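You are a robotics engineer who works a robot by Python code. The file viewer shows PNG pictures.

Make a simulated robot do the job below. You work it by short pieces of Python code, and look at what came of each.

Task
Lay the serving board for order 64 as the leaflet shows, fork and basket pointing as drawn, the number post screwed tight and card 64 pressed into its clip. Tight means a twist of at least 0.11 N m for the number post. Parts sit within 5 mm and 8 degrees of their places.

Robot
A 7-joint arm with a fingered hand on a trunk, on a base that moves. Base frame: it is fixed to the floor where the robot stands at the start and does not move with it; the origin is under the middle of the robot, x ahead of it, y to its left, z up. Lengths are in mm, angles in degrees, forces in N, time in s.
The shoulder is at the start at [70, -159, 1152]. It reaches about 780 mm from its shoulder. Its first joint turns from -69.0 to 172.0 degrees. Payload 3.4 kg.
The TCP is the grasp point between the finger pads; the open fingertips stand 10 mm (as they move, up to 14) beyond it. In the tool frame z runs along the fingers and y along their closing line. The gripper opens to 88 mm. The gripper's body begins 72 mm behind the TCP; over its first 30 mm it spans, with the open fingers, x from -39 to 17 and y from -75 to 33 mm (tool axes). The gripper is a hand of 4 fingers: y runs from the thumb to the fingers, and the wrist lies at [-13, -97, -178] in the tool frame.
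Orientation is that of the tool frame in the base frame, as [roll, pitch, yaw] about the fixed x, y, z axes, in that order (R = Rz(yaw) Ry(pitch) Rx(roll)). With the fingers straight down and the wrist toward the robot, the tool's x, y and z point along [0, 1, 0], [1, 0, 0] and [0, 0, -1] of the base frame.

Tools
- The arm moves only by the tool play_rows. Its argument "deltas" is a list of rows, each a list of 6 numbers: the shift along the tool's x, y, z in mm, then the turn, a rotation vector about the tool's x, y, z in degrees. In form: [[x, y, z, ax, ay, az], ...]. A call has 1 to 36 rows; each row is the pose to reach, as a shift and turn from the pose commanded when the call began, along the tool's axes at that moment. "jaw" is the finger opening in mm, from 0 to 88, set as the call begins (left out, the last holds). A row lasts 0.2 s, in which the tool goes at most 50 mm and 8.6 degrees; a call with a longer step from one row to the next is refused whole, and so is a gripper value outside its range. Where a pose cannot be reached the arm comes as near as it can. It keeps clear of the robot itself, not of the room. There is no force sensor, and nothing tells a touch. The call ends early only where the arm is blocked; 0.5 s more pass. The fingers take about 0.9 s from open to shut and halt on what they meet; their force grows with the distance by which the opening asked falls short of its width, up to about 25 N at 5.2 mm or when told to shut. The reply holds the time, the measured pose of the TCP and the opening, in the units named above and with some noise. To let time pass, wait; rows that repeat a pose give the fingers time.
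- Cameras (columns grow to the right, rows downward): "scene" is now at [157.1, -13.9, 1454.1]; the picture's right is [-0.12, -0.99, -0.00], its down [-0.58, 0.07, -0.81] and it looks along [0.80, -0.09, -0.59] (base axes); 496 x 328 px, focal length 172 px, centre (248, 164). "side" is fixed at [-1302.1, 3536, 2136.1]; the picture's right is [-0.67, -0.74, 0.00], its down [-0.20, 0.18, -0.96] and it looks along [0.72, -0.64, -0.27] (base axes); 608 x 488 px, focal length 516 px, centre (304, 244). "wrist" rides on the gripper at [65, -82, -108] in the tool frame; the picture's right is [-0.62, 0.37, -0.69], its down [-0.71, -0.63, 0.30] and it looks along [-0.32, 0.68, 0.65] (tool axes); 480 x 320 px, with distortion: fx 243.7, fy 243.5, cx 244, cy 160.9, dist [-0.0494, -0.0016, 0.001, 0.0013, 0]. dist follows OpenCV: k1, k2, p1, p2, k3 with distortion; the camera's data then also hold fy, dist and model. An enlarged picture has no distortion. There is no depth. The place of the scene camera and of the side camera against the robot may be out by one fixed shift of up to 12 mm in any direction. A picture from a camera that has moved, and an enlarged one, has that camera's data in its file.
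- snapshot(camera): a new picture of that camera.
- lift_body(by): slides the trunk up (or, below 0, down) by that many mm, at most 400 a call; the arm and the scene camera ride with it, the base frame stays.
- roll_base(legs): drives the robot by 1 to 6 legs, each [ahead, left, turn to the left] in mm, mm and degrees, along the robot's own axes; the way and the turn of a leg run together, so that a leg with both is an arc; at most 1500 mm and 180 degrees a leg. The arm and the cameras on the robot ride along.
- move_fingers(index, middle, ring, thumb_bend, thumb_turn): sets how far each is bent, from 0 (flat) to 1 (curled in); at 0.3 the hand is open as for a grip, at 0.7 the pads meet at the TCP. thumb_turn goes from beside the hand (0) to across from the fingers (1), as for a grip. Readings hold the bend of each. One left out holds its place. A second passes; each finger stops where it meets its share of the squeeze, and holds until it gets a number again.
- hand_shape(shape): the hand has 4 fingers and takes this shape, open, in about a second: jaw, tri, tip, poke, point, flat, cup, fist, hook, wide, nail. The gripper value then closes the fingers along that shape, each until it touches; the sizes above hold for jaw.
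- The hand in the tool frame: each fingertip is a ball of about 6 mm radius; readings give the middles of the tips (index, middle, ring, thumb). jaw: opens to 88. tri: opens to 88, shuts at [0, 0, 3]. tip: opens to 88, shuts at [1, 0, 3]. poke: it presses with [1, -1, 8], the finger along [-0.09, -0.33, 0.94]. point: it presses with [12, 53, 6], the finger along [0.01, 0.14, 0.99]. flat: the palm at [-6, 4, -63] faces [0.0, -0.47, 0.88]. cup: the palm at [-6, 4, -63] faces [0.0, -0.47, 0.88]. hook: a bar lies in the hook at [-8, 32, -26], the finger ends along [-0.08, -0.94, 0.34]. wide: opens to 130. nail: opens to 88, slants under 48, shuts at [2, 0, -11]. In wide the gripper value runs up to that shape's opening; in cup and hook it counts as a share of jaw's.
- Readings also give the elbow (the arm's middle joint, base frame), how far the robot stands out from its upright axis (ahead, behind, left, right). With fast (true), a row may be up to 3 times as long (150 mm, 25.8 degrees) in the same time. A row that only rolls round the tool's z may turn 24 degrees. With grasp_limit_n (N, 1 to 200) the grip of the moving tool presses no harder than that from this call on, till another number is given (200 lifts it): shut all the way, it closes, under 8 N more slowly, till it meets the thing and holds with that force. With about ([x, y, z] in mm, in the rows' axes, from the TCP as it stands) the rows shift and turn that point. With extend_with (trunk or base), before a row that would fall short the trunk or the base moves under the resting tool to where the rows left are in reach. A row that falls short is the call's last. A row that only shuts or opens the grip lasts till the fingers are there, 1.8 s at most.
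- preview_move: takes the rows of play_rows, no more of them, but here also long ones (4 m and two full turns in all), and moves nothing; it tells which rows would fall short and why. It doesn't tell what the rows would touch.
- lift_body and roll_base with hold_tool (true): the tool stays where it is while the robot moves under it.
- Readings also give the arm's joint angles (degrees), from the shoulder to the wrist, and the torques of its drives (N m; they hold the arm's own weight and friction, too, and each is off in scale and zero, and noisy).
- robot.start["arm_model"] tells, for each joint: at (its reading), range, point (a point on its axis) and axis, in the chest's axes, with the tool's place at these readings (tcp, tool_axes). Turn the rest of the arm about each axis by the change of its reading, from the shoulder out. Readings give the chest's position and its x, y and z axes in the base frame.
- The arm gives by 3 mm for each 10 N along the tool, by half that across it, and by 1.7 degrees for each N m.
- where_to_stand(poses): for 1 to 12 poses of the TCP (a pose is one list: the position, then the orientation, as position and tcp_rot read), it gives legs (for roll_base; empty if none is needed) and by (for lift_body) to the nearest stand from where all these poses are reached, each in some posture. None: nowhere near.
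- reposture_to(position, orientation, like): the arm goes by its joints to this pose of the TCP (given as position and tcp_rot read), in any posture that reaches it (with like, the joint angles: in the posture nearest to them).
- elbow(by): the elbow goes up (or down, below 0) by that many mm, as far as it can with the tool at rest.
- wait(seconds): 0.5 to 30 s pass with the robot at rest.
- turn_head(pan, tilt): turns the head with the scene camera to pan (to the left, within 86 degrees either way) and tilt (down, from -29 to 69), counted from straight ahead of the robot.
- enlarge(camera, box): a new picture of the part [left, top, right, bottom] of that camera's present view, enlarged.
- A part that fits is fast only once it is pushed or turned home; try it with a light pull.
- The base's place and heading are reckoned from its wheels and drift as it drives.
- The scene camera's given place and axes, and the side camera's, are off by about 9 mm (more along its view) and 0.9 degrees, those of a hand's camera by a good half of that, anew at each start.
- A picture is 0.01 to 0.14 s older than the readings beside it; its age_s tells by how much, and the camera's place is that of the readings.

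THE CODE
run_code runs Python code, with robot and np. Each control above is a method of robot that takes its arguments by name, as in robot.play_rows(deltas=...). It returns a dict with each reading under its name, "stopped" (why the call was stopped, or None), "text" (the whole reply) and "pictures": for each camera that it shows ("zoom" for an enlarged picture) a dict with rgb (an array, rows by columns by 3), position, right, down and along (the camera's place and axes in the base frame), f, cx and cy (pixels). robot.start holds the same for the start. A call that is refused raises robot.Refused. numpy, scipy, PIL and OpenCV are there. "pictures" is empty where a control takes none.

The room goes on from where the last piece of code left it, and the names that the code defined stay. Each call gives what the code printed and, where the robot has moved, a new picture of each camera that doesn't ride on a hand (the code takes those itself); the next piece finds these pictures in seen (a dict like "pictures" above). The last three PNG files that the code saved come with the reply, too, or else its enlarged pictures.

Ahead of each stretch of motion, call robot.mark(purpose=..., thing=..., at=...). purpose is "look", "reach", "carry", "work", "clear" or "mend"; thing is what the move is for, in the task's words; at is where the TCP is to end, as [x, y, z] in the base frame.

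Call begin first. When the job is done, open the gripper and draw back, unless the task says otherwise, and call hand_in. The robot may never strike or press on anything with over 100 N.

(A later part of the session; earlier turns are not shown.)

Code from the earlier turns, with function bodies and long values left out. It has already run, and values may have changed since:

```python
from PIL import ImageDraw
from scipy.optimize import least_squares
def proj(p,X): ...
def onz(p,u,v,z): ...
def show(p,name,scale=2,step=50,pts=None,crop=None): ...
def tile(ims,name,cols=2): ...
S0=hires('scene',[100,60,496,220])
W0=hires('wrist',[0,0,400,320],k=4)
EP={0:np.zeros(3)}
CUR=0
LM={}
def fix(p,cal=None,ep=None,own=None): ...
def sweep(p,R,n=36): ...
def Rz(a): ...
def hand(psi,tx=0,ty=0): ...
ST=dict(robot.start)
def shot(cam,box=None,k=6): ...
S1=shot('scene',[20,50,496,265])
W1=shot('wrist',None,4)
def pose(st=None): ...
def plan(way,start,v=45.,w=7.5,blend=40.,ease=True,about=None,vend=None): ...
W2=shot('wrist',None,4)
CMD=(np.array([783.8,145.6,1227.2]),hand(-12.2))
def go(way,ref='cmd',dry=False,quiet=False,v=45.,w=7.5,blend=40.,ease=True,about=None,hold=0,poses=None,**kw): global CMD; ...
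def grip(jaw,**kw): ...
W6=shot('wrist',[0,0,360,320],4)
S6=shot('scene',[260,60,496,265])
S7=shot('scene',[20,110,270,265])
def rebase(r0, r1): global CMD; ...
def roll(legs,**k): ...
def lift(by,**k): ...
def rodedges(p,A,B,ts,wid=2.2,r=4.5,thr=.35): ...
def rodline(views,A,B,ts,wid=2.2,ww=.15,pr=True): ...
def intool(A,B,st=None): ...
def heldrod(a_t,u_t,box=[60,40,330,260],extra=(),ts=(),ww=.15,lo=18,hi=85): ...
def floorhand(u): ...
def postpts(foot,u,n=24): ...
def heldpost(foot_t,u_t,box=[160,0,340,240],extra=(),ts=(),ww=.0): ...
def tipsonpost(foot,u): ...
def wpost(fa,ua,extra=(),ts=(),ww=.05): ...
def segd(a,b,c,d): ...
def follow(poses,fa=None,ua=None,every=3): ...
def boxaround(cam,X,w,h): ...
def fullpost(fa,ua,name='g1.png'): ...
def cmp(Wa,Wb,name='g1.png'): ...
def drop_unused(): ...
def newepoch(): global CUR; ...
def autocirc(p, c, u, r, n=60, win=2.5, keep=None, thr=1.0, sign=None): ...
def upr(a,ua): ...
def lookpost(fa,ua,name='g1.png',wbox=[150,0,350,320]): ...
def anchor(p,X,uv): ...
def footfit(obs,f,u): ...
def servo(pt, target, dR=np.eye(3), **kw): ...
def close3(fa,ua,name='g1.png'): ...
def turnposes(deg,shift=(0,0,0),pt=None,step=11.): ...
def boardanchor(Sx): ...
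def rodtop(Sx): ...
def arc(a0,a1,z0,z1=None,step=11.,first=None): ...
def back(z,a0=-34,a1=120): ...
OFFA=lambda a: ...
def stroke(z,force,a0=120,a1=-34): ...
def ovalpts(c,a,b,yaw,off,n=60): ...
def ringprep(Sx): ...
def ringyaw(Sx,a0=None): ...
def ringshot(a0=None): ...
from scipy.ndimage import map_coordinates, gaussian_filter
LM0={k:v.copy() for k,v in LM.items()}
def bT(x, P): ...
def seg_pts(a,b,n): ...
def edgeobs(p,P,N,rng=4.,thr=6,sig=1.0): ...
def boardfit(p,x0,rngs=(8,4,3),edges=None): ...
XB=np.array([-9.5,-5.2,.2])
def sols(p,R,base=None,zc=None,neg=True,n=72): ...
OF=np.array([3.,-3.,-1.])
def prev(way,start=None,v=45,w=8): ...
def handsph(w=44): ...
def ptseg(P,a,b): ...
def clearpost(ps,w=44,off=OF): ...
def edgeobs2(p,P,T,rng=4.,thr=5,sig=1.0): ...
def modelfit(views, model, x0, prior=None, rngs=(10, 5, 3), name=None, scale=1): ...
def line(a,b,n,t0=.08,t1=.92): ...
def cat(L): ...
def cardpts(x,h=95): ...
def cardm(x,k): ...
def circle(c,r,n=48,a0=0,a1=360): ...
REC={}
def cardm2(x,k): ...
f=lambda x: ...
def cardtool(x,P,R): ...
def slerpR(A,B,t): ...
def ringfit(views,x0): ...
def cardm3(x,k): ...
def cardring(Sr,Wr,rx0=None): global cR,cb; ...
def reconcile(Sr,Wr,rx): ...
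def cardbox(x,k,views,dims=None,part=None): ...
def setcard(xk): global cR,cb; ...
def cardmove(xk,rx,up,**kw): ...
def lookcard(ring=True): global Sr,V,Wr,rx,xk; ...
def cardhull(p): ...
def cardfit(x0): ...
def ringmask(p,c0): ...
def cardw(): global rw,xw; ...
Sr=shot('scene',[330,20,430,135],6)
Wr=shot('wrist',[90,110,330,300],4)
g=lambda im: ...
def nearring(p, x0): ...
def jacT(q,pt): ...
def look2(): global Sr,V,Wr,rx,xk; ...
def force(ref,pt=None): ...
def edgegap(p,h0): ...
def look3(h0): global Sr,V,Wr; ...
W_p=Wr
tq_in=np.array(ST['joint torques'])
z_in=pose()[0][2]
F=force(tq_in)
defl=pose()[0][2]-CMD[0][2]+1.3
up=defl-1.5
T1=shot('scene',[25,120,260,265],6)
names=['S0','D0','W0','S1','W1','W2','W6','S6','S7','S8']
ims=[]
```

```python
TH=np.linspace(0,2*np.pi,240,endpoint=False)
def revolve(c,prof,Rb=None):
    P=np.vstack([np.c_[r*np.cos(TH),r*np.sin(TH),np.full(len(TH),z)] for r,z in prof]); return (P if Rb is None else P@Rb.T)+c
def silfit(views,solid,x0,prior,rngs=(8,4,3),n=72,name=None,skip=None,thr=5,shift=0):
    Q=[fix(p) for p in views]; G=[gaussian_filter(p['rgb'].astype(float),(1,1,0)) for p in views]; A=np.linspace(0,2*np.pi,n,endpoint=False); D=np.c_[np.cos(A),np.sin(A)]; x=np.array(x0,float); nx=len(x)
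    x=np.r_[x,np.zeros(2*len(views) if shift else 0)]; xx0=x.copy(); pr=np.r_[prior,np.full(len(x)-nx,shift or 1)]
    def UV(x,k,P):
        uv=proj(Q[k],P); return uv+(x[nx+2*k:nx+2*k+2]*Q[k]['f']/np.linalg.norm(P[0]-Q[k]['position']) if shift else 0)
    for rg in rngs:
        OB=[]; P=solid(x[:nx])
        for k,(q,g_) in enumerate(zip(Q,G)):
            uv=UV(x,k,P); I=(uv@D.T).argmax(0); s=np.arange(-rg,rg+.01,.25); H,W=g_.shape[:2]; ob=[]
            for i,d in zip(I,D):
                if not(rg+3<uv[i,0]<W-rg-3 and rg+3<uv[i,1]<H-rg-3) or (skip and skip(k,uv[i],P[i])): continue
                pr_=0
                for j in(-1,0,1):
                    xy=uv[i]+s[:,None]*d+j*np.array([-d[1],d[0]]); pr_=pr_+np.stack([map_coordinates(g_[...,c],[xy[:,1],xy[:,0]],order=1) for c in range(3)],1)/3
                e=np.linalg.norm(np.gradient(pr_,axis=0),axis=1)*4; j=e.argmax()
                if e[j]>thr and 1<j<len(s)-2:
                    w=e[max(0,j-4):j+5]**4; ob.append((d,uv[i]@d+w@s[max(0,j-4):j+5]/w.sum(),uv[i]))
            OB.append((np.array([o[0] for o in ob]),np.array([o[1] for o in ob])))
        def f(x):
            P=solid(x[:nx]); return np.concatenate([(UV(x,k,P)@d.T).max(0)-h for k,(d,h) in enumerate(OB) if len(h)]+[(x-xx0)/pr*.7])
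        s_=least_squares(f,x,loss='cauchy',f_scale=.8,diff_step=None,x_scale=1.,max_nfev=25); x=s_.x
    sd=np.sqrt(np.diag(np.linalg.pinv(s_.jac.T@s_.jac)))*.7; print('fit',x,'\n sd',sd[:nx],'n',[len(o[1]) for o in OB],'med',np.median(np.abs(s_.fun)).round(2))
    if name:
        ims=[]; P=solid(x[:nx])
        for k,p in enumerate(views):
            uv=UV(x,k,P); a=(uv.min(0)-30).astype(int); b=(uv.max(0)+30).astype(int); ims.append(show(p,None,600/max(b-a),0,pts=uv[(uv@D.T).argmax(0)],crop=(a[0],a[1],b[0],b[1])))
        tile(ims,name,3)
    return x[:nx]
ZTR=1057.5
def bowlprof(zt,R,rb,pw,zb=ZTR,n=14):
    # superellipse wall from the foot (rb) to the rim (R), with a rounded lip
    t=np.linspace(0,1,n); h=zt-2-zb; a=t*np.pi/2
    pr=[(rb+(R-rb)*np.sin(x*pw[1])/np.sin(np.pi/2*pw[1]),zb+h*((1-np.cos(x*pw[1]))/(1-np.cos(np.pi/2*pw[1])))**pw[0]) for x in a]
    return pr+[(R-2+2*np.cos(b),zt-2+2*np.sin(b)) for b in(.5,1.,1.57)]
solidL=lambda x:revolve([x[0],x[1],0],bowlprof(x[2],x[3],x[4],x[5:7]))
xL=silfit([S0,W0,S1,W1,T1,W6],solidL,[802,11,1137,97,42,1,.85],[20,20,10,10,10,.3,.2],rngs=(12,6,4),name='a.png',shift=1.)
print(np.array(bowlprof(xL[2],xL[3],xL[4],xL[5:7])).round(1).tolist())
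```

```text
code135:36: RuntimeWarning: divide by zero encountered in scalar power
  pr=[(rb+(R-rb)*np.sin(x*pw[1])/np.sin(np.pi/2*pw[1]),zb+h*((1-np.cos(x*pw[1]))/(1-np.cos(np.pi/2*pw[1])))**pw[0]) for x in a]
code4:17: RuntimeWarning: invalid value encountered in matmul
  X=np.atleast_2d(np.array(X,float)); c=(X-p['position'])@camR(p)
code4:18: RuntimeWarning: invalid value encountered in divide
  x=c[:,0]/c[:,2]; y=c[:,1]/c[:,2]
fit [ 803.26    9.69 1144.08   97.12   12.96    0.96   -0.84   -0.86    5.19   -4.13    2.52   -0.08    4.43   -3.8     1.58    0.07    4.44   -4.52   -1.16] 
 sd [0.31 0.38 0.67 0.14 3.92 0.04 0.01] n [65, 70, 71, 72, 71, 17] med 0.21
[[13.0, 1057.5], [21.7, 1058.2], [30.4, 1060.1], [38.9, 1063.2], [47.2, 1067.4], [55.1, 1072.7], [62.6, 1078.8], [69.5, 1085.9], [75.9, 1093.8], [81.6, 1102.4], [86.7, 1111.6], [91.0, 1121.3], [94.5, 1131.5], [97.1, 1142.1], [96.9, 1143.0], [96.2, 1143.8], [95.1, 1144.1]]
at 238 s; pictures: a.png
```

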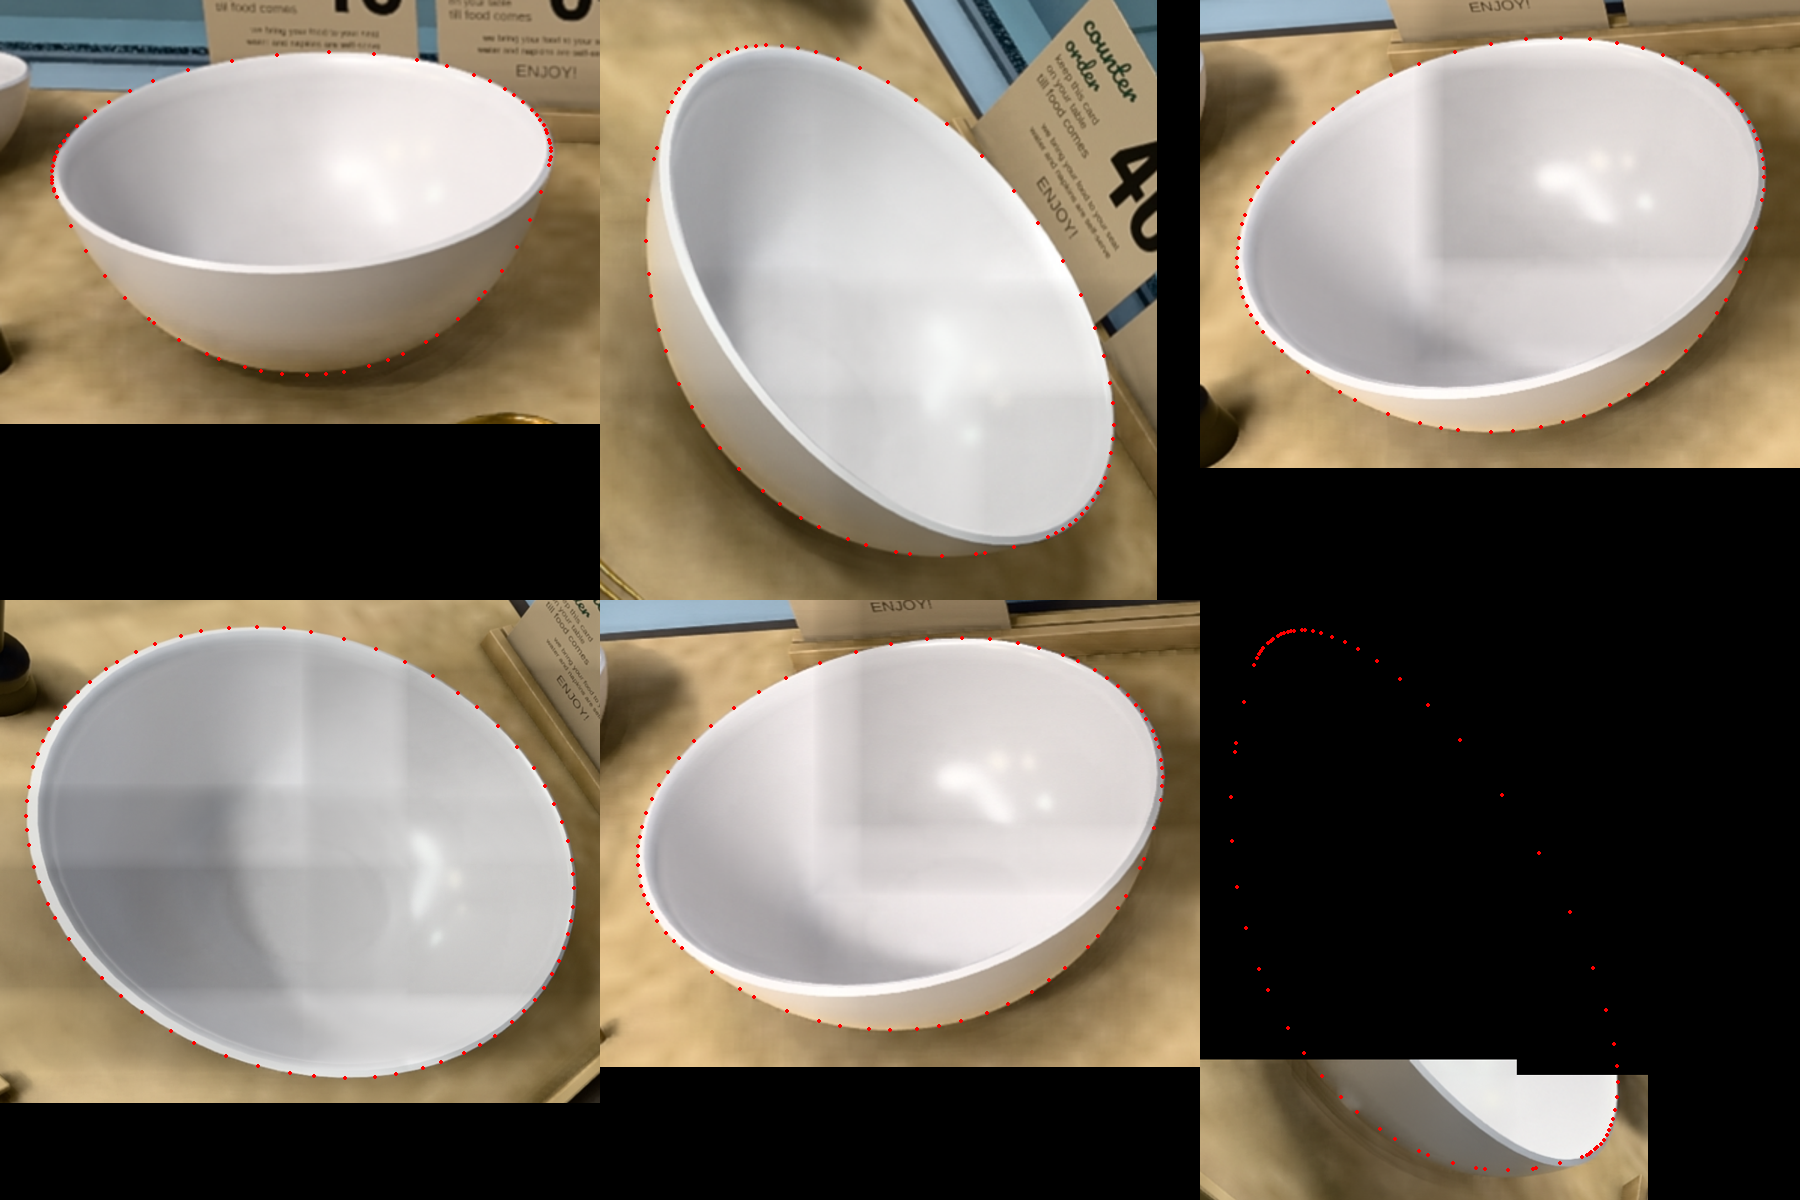

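```python
def wallprof(zt,R,p0,k1,k2,L=110,lip=2.,n=23,zb=ZTR):
    s=np.linspace(0,1,n); ph=np.radians(p0+k1*s+k2*s*s); pm=(ph[1:]+ph[:-1])/2; ds=L/(n-1)
    r=R-np.r_[0,np.cumsum(np.sin(pm))*ds]; z=np.maximum(zt-lip-np.r_[0,np.cumsum(np.cos(pm))*ds],zb)
    return list(zip(r,z))[::-1]+[(R-lip+lip*np.cos(b),zt-lip+lip*np.sin(b)) for b in(.5,1.,1.57)]
solidL=lambda x:revolve([x[0],x[1],0],wallprof(*x[2:7]))
xL=silfit([S0,W0,S1,W1,T1],solidL,[803,10,1138,97,10,60,0],[20,20,10,10,20,40,40],rngs=(12,6,4),name='a.png',shift=.6)
print(np.array(wallprof(*xL[2:7])).round(1).tolist())
```

```text
fit [ 803.53    9.71 1143.49   97.27   13.73   27.94   41.28   -0.82    4.92   -3.96    2.35   -0.16    4.19   -3.84    1.47   -0.03    4.19] 
 sd [0.29 0.3  0.67 0.13 0.64 4.83 7.07] n [71, 71, 71, 72, 71] med 0.18
[[29.1, 1063.9], [34.0, 1064.7], [38.9, 1066.0], [43.6, 1067.6], [48.2, 1069.6], [52.6, 1071.9], [56.8, 1074.6], [60.9, 1077.5], [64.7, 1080.7], [68.3, 1084.2], [71.7, 1087.8], [74.9, 1091.7], [77.9, 1095.7], [80.7, 1099.9], [83.2, 1104.2], [85.6, 1108.6], [87.7, 1113.1], [89.7, 1117.7], [91.5, 1122.3], [93.2, 1127.1], [94.7, 1131.8], [96.0, 1136.6], [97.3, 1141.5], [97.0, 1142.4], [96.3, 1143.2], [95.3, 1143.5]]
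at 238 s; pictures: a.png
```

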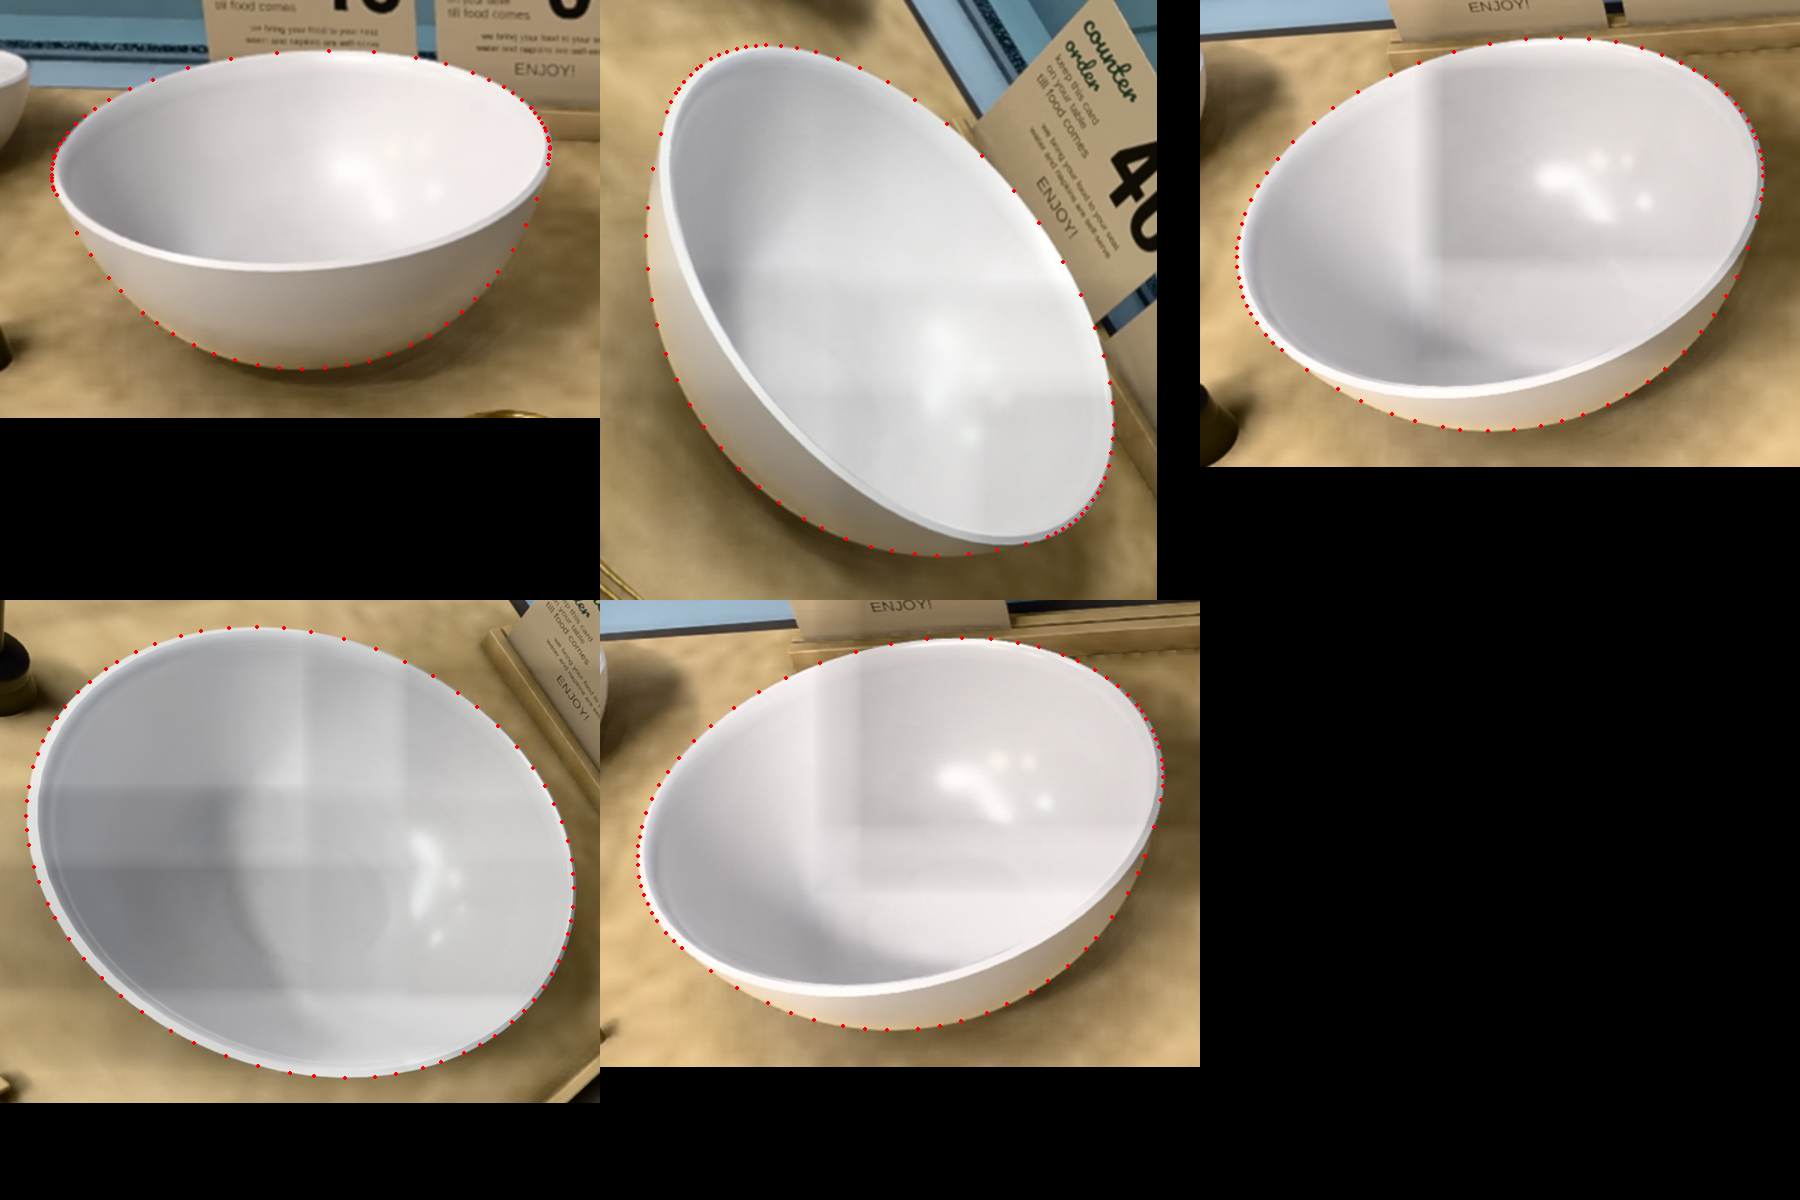

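```python
xL=silfit([S0,W0,S1,W1,T1],solidL,xL-[0,0,5.5,0,0,0,0],[20,20,10,10,20,40,40],rngs=(8,5,4))
print(np.array(wallprof(*xL[2:7])).round(1).tolist())
solidC=lambda x:revolve([x[0],x[1],0],[(x[4]-1,ZTR),(x[4],ZTR+1),(x[3],x[2]-.7),(x[3]-.7,x[2])])
xC=silfit([S0,W0,S1,W1,T1],solidC,[630,-51,1108,26,19],[20,20,10,10,10],rngs=(14,6,4),name='a.png')
solidS=lambda x:revolve([x[0],x[1],0],wallprof(*x[2:7],L=55))
def skipS(k,uv,P): return False
xS=silfit([W1,W2,T1,S7,S1],solidS,[945,218,1100,48,12,30,40],[30,30,20,10,8,15,15],rngs=(20,12,6,4),name='b.png')
print(np.array(wallprof(*xS[2:7],L=55)).round(1).tolist())
```

```text
fit [ 803.38   10.78 1138.7    97.8    14.91   22.47   46.53] 
 sd [0.14 0.05 0.17 0.08 0.69 5.13 7.27] n [69, 71, 71, 72, 71] med 0.33
[[29.4, 1059.3], [34.3, 1060.0], [39.2, 1061.2], [43.9, 1062.8], [48.5, 1064.8], [52.9, 1067.1], [57.2, 1069.8], [61.2, 1072.7], [65.0, 1076.0], [68.7, 1079.4], [72.0, 1083.1], [75.2, 1086.9], [78.2, 1091.0], [80.9, 1095.2], [83.5, 1099.5], [85.8, 1103.9], [88.0, 1108.4], [90.0, 1113.0], [91.8, 1117.6], [93.5, 1122.3], [95.0, 1127.1], [96.5, 1131.9], [97.8, 1136.7], [97.6, 1137.7], [96.9, 1138.4], [95.8, 1138.7]]
fit [ 627.53  -52.76 1109.43   26.18   16.43] 
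 sd [0.03 0.03 0.12 0.03 0.06] n [65, 71, 72, 62, 67] med 0.38
fit [ 946.47  216.36 1098.51   50.85   14.78   62.06   53.31] 
 sd [ 0.39  0.21  0.46  0.15  2.44 18.41 36.25] n [3, 16, 32, 39, 31] med 1.42
[[9.8, 1075.5], [11.8, 1074.1], [14.0, 1072.9], [16.3, 1071.9], [18.8, 1071.3], [21.2, 1071.0], [23.7, 1070.9], [26.2, 1071.1], [28.7, 1071.6], [31.1, 1072.3], [33.4, 1073.3], [35.6, 1074.5], [37.7, 1075.8], [39.6, 1077.4], [41.4, 1079.1], [43.1, 1081.0], [44.6, 1082.9], [46.0, 1085.0], [47.3, 1087.2], [48.4, 1089.4], [49.3, 1091.8], [50.2, 1094.1], [50.9, 1096.5], [50.6, 1097.5], [49.9, 1098.2], [48.9, 1098.5]]
at 238 s; pictures: a.png, b.png
```

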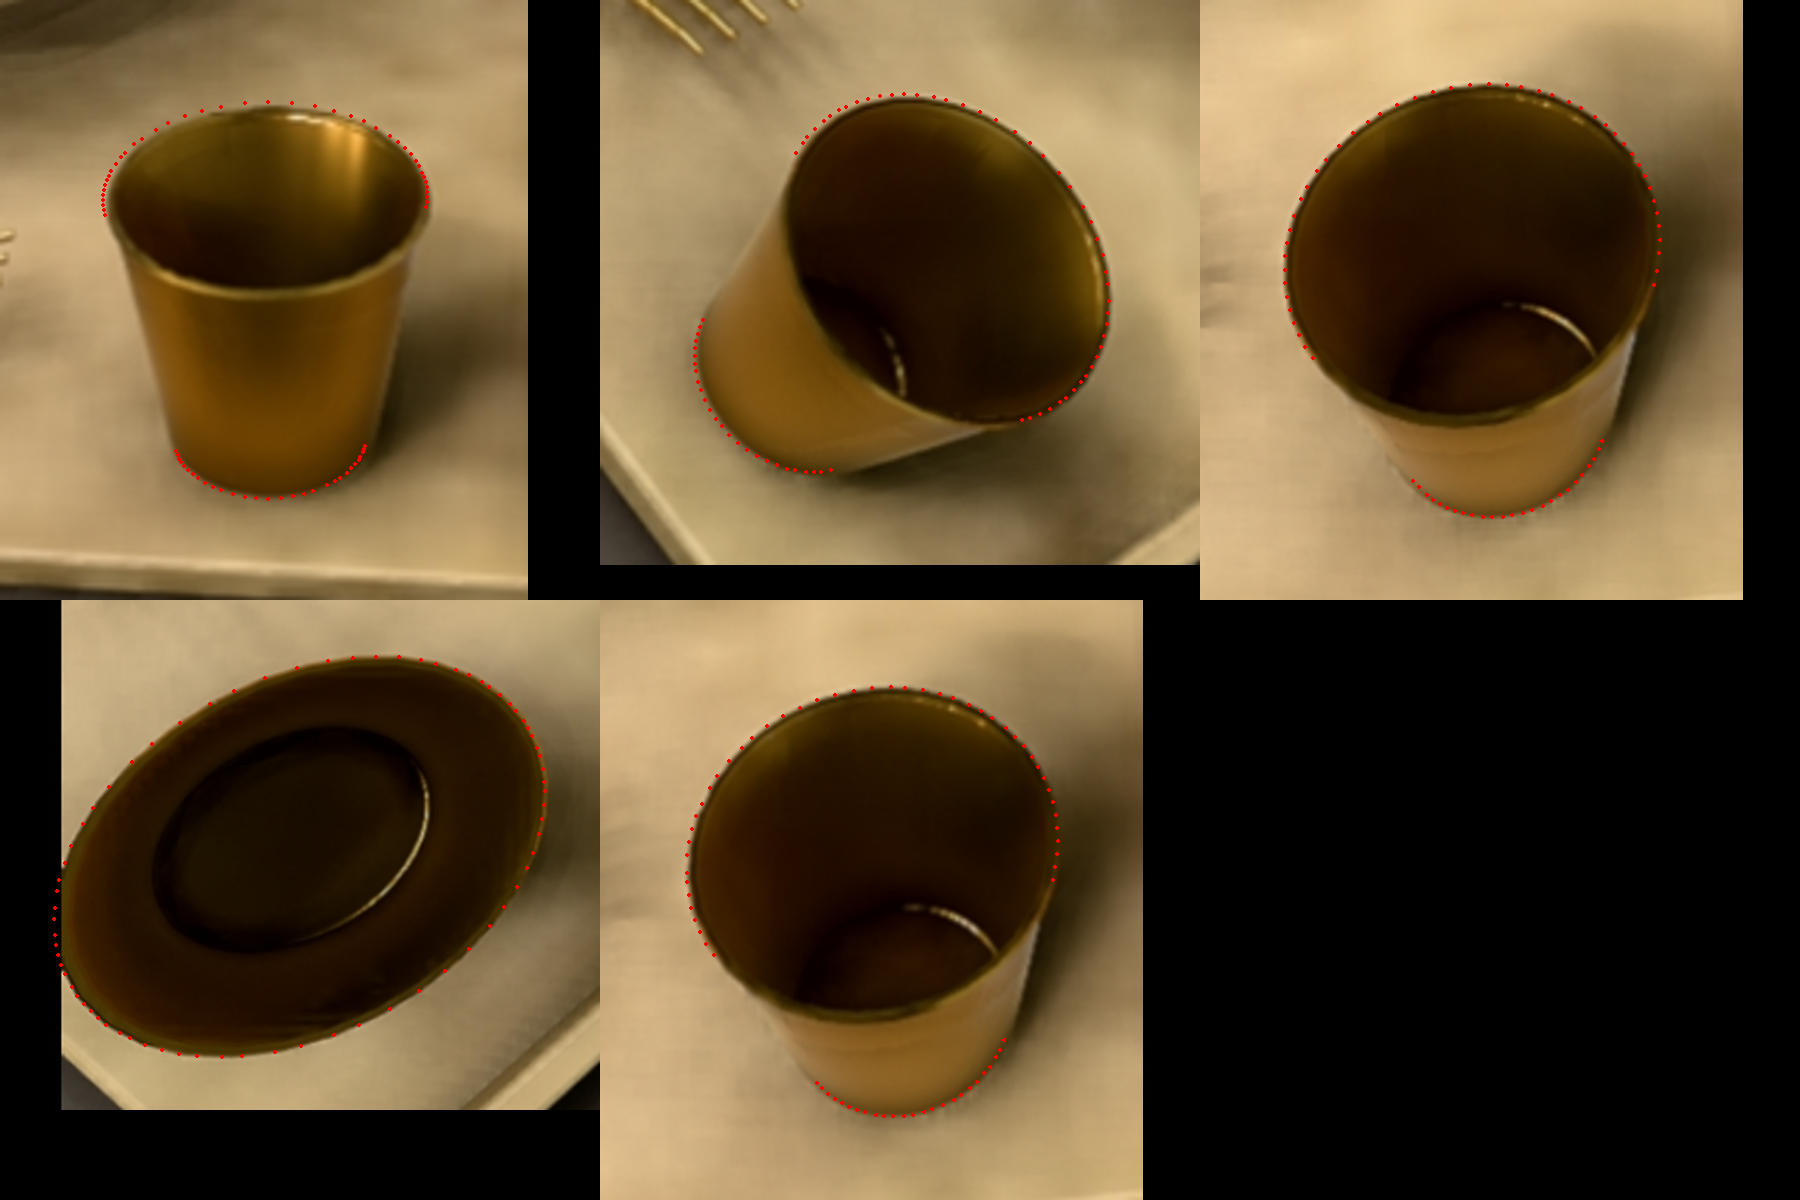

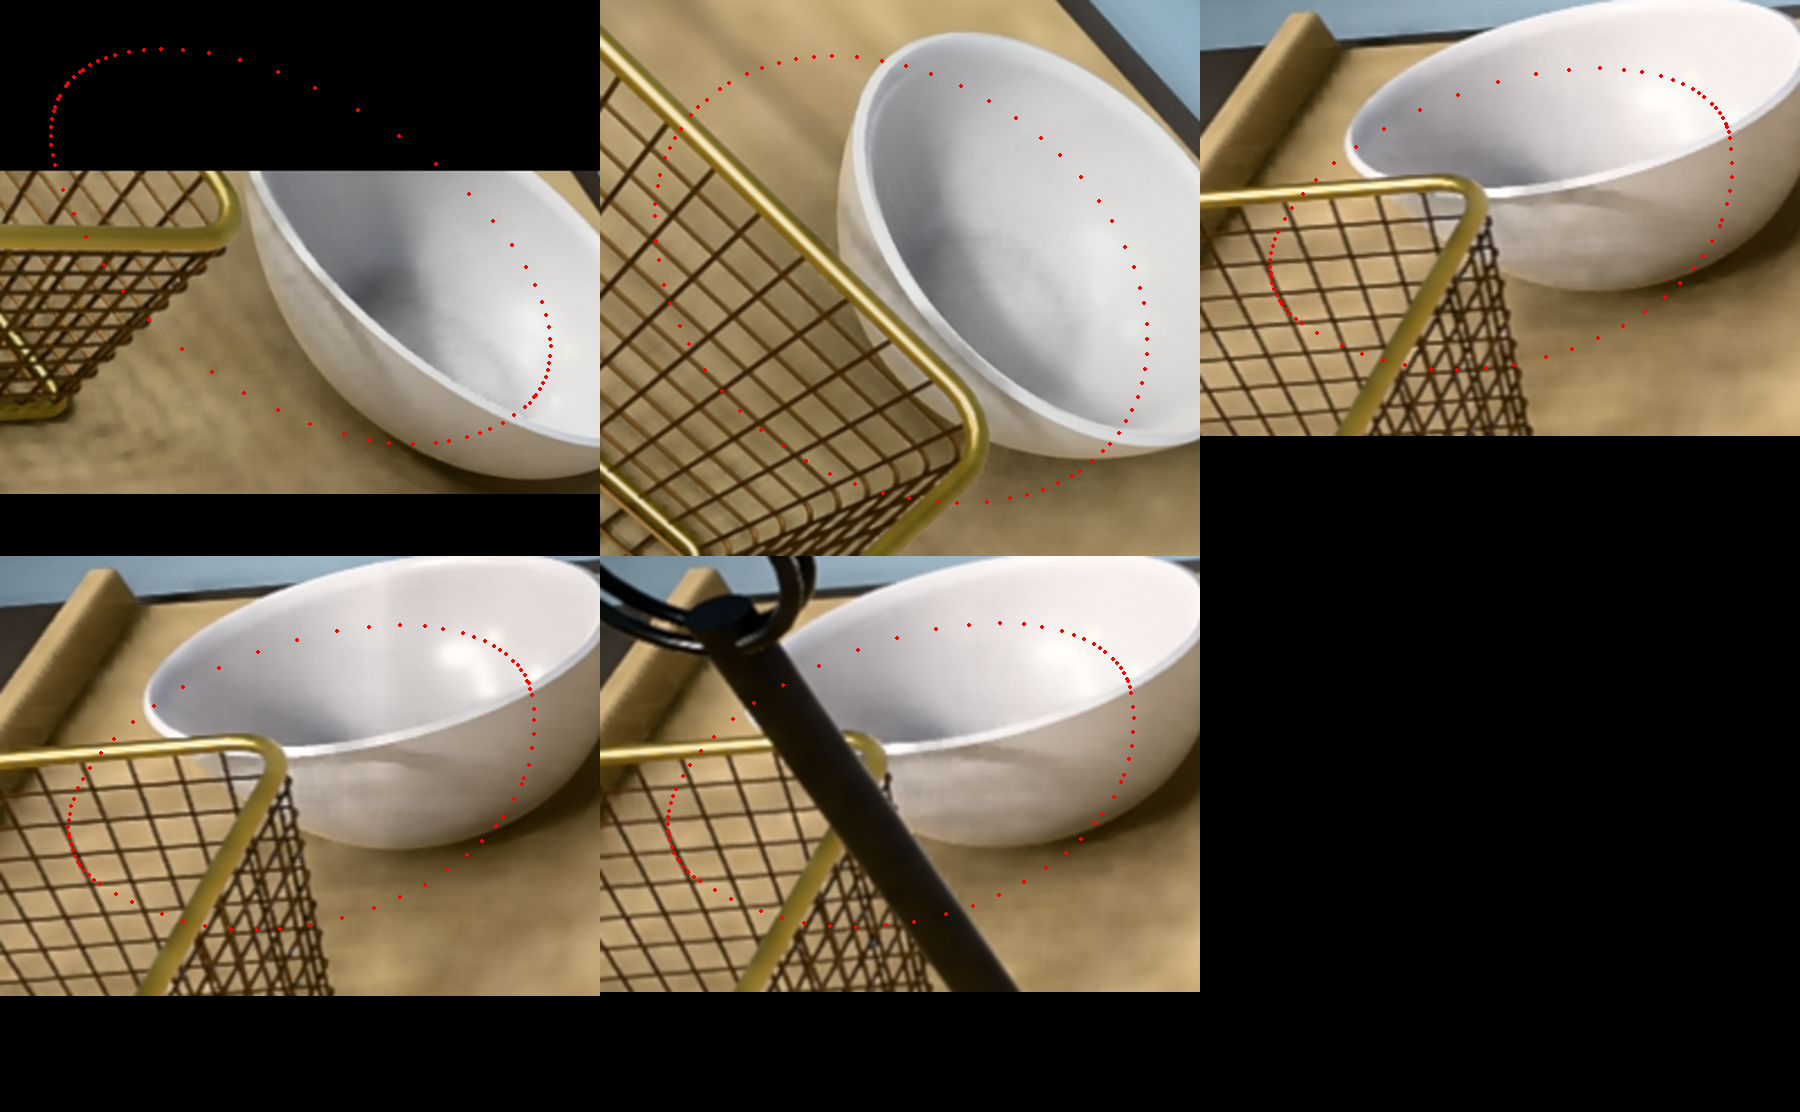

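```python
c=onz(fix(T1),840/1.3,207/1.3,1103); print(c)
xS=silfit([W1,W2,T1,S7],solidS,[c[0],c[1],1103,52,12,25,45],[30,30,20,10,8,15,15],rngs=(14,10,6,4),name='b.png')
print(np.array(wallprof(*xS[2:7],L=55)).round(1).tolist())
```

```text
[ 975.85  200.62 1103.  ]
fit [ 974.47  198.98 1099.63   51.24   16.73   27.46   29.86] 
 sd [ 0.17  0.12  0.27  0.1   1.31  8.73 12.02] n [41, 47, 58, 60] med 0.83
[[17.1, 1057.5], [19.5, 1058.2], [21.8, 1059.2], [24.1, 1060.2], [26.3, 1061.4], [28.4, 1062.8], [30.4, 1064.2], [32.4, 1065.8], [34.2, 1067.5], [36.0, 1069.3], [37.6, 1071.1], [39.2, 1073.1], [40.7, 1075.1], [42.1, 1077.1], [43.4, 1079.3], [44.7, 1081.4], [45.8, 1083.7], [46.9, 1085.9], [47.9, 1088.2], [48.8, 1090.5], [49.7, 1092.9], [50.5, 1095.2], [51.2, 1097.6], [51.0, 1098.6], [50.3, 1099.3], [49.2, 1099.6]]
at 238 s; pictures: b.png
```

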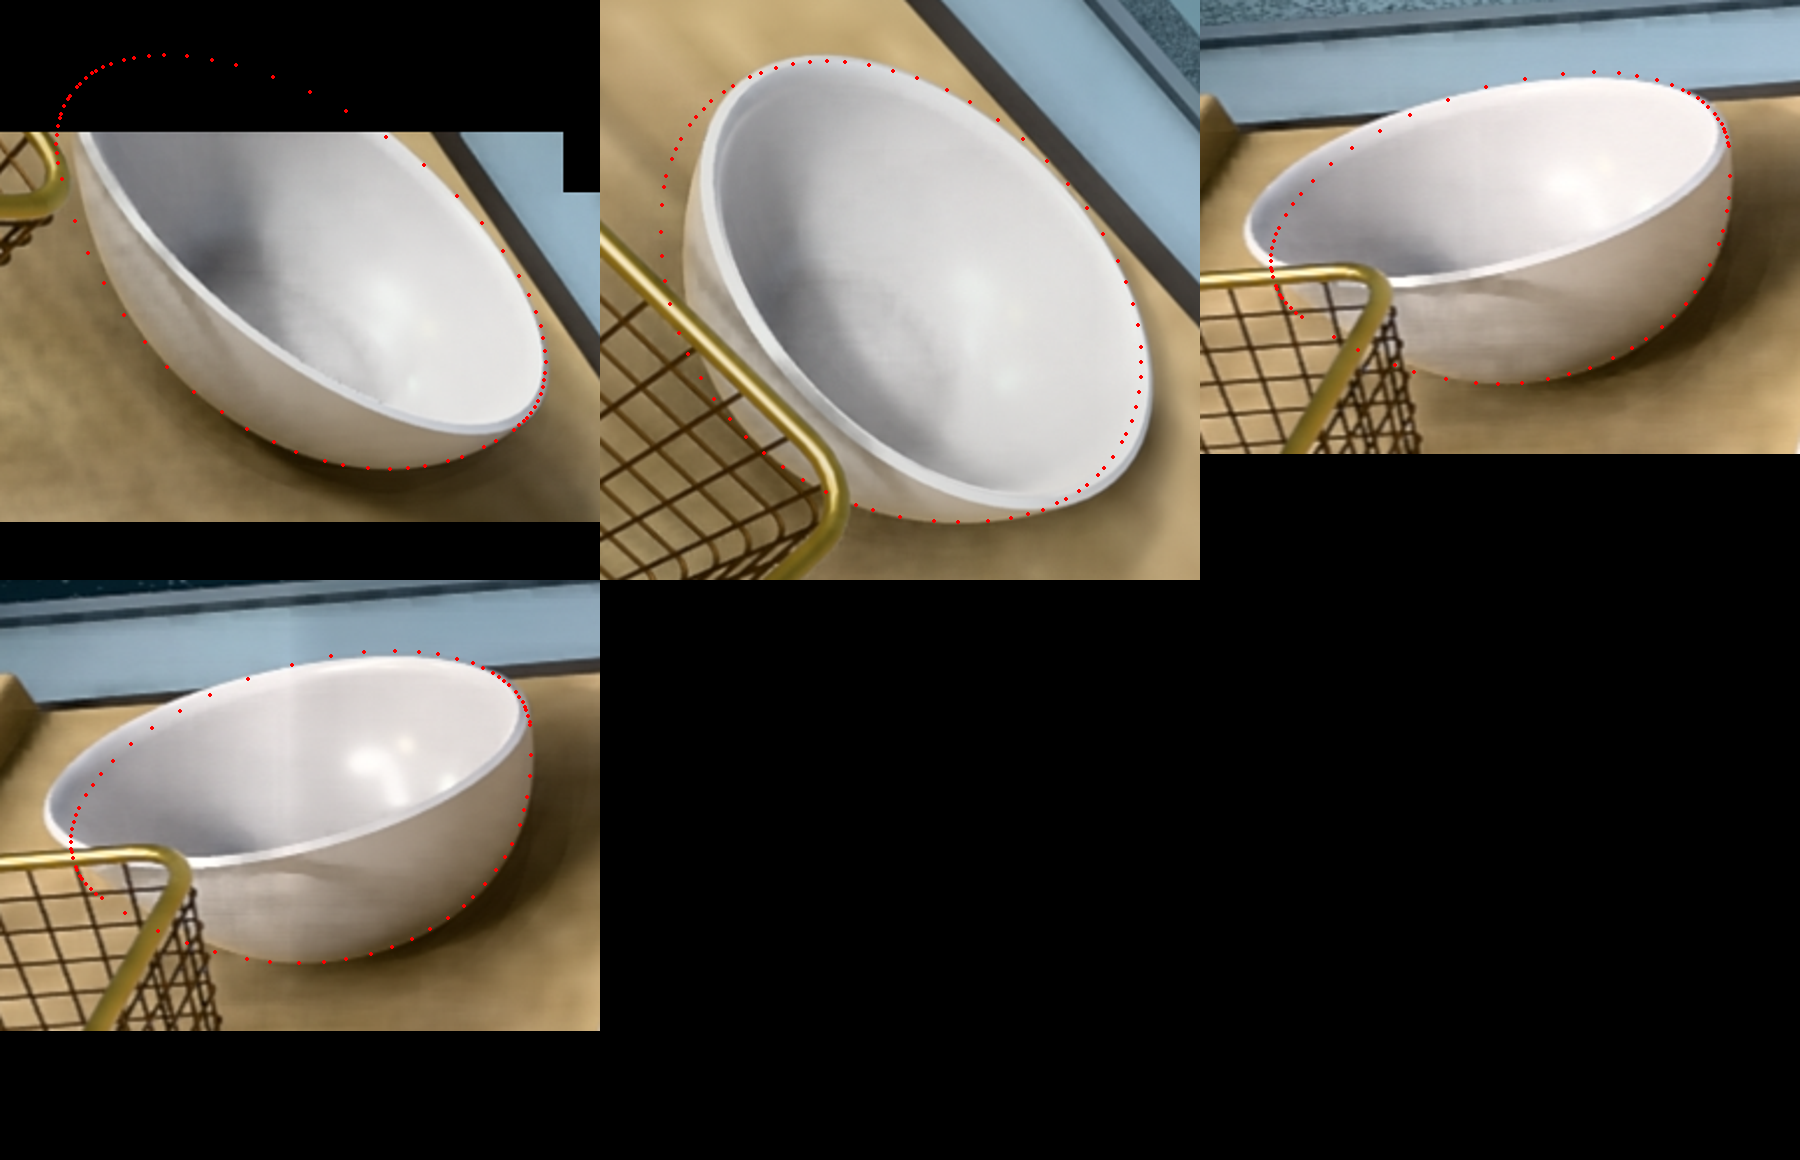

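```python
def intool(p):
    q=fix(p); P,R=pose(p['st']); q=dict(q); q['position']=R.T@(q['position']-P)
    for k in('right','down','along'): q[k]=R.T@q[k]
    return q
qt=intool(W_p); print(qt['position'],W_p['st']['fingertips'])
ft=np.array(W_p['st']['fingertips'])
pts=[proj(qt,ft[3])[0]]
im=show(W_p,None,2.2,50,pts=pts,crop=(480,130,960,640)); d=ImageDraw.Draw(im)
def tp(X): u,v=proj(qt,X)[0]; return ((u-480)*2.2,(v-130)*2.2)
for y in range(-50,1,10):
    d.line([tp([0,y,10]),tp([0,y,-60])],fill=(0,255,0)); d.text(tp([0,y,10]),'y%d'%y,fill=(0,255,0))
for z in range(-60,11,10):
    d.line([tp([0,0,z]),tp([0,-50,z])],fill=(255,0,255)); d.text(tp([0,1,z]),'z%d'%z,fill=(255,0,255))
im.save('a.png')
show(S6,'b.png',2,0,crop=(450,0,950,330))
```

```text
[  64.82  -79.63 -102.96] [[7.3, 5.8, 3.0], [-7.4, 3.9, 3.0], [-20.7, -5.6, -47.1], [0.8, -9.1, 3.2]]
at 238 s; pictures: a.png, b.png
```

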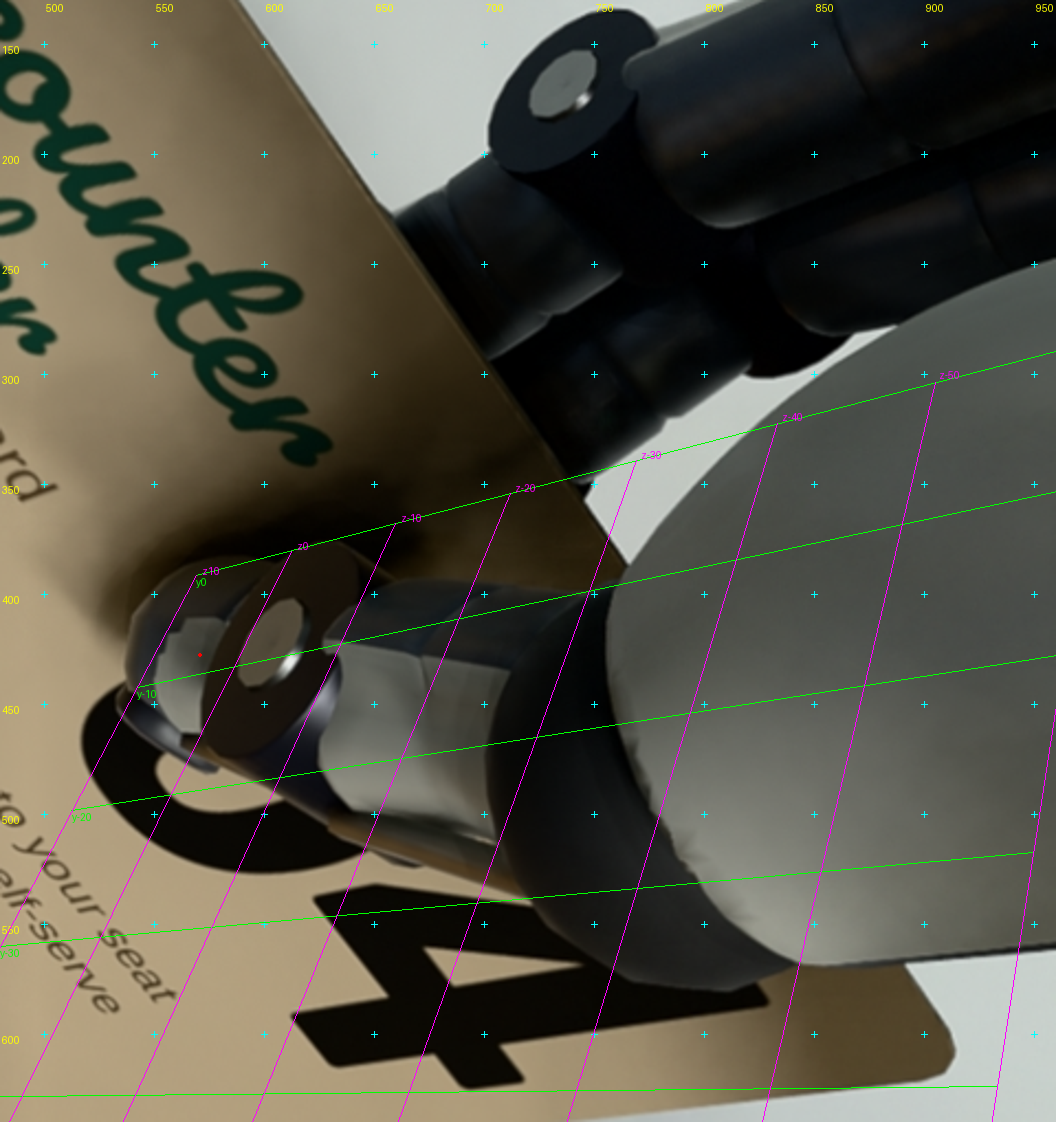

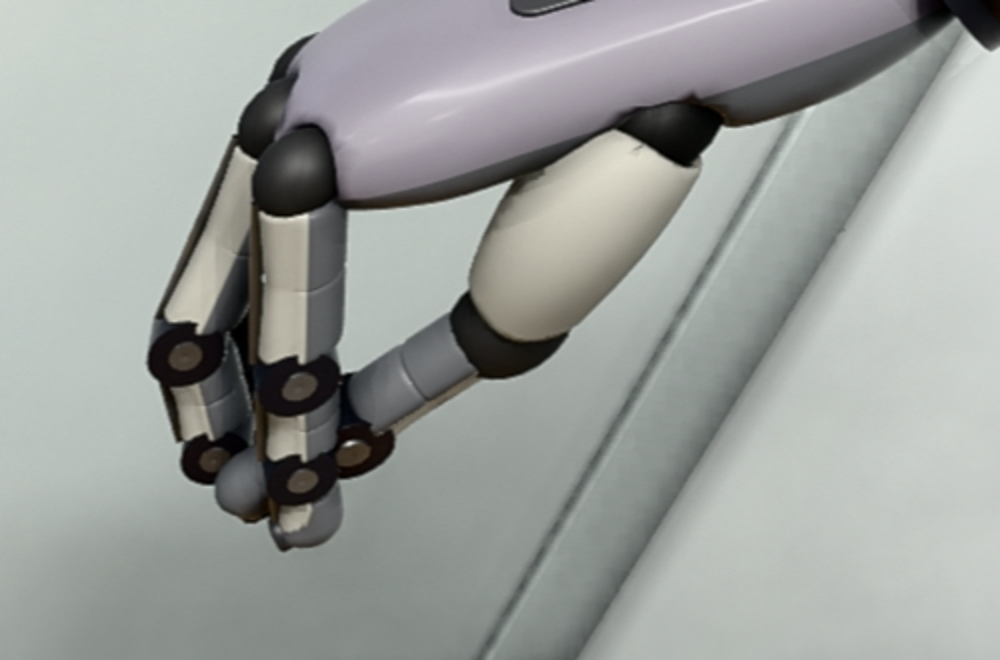

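```python
def U(psi): return np.array([np.cos(np.radians(psi)),np.sin(np.radians(psi)),0])
EZ=np.array([0,0,1.])
def rimpose(c,psi,r,z,tx): R=hand(psi,tx); return np.r_[c[:2],z]+r*U(psi)-3*R[:,2],R
for n in REC: LM[n]=bT(XB,LM0[n])[0]
print({n:LM[n] for n in REC})
def cardclear(ps,w=44,off=OF):
    S=handsph(w); out=[]; Rc=Rz(-84.5)
    for p,R in ps:
        P=(S[:,:3]@R.T+p+off-[715.3,-429,1317.5])@Rc; d=np.linalg.norm(np.maximum(np.abs(P)-[.6,52.5,56.7],0),axis=1)-S[:,3]; out.append(round(d.min()))
    return out
psL,psP=-110,-160
gP,gR=rimpose(xL,psL,86.4,1110,39); wd=np.sin(np.radians(20))*U(psL)+np.cos(np.radians(20))*EZ
pre=gP+62*wd
way=[(CMD[0]+[0,0,50],slerpR(CMD[1],hand(-82),.6)),(np.array([722,-350,1400.]),hand(-86,6)),(np.array([748,-170,1290.]),hand(-102,30)),(pre-OF,gR)]
ps=plan(way,CMD,42,7.5,22); print(cardclear(ps,36))
dP,dRr=rimpose(LM['large'],psP,86.4,1110+5.2,39)
way2=way+[(gP,gR),(gP+[0,0,70],gR),(np.array([640,-250,1185.]),hand(-122,39)),(np.array([505,-440,1185.]),hand(-140,39)),(dP+[0,0,50],dRr),(dP,dRr)]
r,pp=prev(way2); follow(pp,every=2)
```

```text
{'large': array([ 585.5 , -618.87, 1070.75]), 'small': array([ 540.33, -451.17, 1070.75]), 'cup': array([ 641.59, -481.23, 1070.75])}
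[16, 15, 25, 48, 66, 91, 122, 154, 182, 204, 225, 245, 250]
30 would fall short: row 21, 22, 23, 24, 25, 26, 27, 28, 29, 30 (row 21: joint 1, 6 at its end (1 is at the shoulder); short by 44.0 mm and 3.0 degrees; another posture of the arm reaches the last pose; with extend_with the robot looks for a place from which the rows are in reach)
fingertips at the last pose, as now bent (base frame): [[492.0, -664.0, 1098.0], [487.0, -651.0, 1098.0], [474.0, -640.0, 1156.0], [525.0, -644.0, 1129.0]]
0 [ 155.   43.   48.   62. -100. -114.   72.] 0.1 elb [ 442. -335. 1407.] 
2 [ 156.   31.   38.   55.  -77. -115.   81.] 0.0 elb [ 451. -290. 1435.] 
4 [ 154.   31.   41.   64.  -63. -114.  103.] 0.0 elb [ 458. -288. 1432.] 
6 [ 151.   32.   45.   72.  -52. -107.  123.] 0.0 elb [ 469. -289. 1425.] 
8 [147.  33.  46.  84. -47. -94. 138.] 0.0 elb [ 482. -293. 1413.] 
10 [141.  32.  46.  92. -48. -79. 149.] 0.0 elb [ 503. -288. 1398.] 
12 [138.  29.  46.  91. -48. -75. 151.] 0.0 elb [ 517. -277. 1392.] 
14 [146.  37.  44.  97. -48. -81. 152.] 0.0 elb [ 478. -311. 1403.] 
16 [159.  53.  36. 110. -53. -85. 155.] 0.1 elb [ 417. -371. 1381.] 
18 [ 169.   76.   37.  118.  -64. -103.  160.] 0.2 elb [ 370. -427. 1296.] 
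20 [ 170.   89.   41.  117.  -72. -115.  161.] 42.1 elb [ 356. -439. 1238.] 
22 [ 170.   87.   36.  103.  -77. -115.  153.] 116.7 elb [ 359. -438. 1244.] 
24 [168.   8. -72. 105.  12. -65.  67.] 0.0 elb [ 394. -224. 1483.] 
26 [163.  23. -75.  85.  13. -70.  72.] 0.0 elb [ 408. -295. 1451.] 
28 [158.  39. -75.  63.  15. -76.  78.] 0.1 elb [ 413. -357. 1401.] 
29 [156.  42. -73.  63.  15. -71.  78.] 0.0 elb [ 415. -369. 1386.]
at 238 s; pictures: scene, side
```

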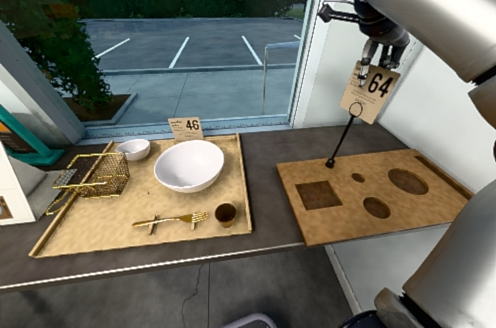

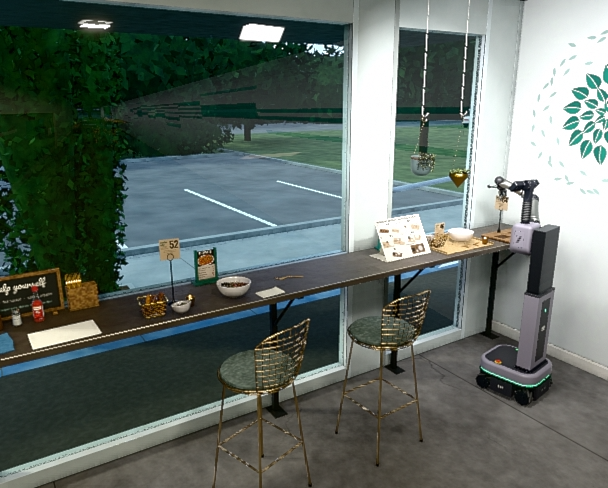

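```python
def dp(poses,base,zc=1216.,n=30,q0=None,maxd=38,ret=False):
    Rb=Rz(base[2]); o=np.array([base[0],base[1],zc]); prevQ=None if q0 is None else np.array([q0],float); prevV=np.array([99.]); hist=[]
    for i,(p,R) in enumerate(poses):
        s=[(m,q,e) for m,q,e in sweep(Rb.T@(np.array(p,float)-o),Rb.T@R,n) if q[5]<0 and q[0]>40]
        if not s: return (-1,i)
        Q=np.array([a[1] for a in s]); M=np.array([a[0] for a in s])
        if prevQ is None: Vv=M; B=np.zeros(len(s),int)
        else:
            ok=np.abs(Q[:,None]-prevQ[None]).max(2)<maxd; W=np.where(ok,prevV[None],-1)-1e-3*np.abs(Q[:,None]-prevQ[None]).sum(2); B=W.argmax(1); Vv=np.minimum(W.max(1),M)
            if Vv.max()<0: return (-1,i)
        hist.append((Q,B,[a[2] for a in s])); prevQ,prevV=Q,Vv
    if ret:
        j=Vv.argmax(); out=[]
        for Q,B,E in hist[::-1]: out.append((Q[j],Rb@E[j]+o)); j=B[j]
        return out[::-1]
    return (round(Vv.max()),len(poses))
def bowlpath(p1,p2,lift_=45):
    f=lambda c,ps,z:rimpose(c,ps,86.4,z,39)
    a=f(xL,p1,1110); way=[f(xL,p1,1110+lift_),f([740,-150],p1+(p2-p1)*.25,1110+lift_),f([590,-330],p1+(p2-p1)*.7,1110+lift_),f([570,-450],p2,1110+lift_),f(LM['large'],p2,1110+lift_),f(LM['large'],p2,1115)]
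    return [a]+plan(way,a,70,14,30,False)
import time; t0=time.time(); res=[]
for base in[(260,-2,0),(200,-20,0),(160,-40,0),(230,0,-15),(200,0,-15),(260,0,-30),(220,20,-30)]:
    row=[]
    for p1,p2 in[(-110,-150),(-130,-130),(-90,-120),(150,150),(100,130)]:
        row.append(dp(bowlpath(p1,p2),base))
    print(base,row,round(time.time()-t0))
```

```text
(260, -2, 0) [(5, 13), (-1, 12), (-1, 11), (0, 13), (-1, 8)] 3
(200, -20, 0) [(9, 13), (-1, 12), (-1, 11), (-1, 7), (-1, 0)] 5
(160, -40, 0) [(8, 13), (-1, 12), (-1, 0), (-1, 8), (-1, 0)] 6
(230, 0, -15) [(7, 13), (-1, 11), (-1, 11), (-1, 9), (-1, 0)] 8
(200, 0, -15) [(9, 13), (-1, 11), (-1, 0), (-1, 11), (-1, 0)] 10
(260, 0, -30) [(16, 13), (-1, 11), (-1, 11), (-1, 0), (-1, 0)] 11
(220, 20, -30) [(-1, 11), (-1, 11), (-1, 0), (-1, 0), (-1, 0)] 12
at 238 s; pictures: none, as the robot has not moved
```

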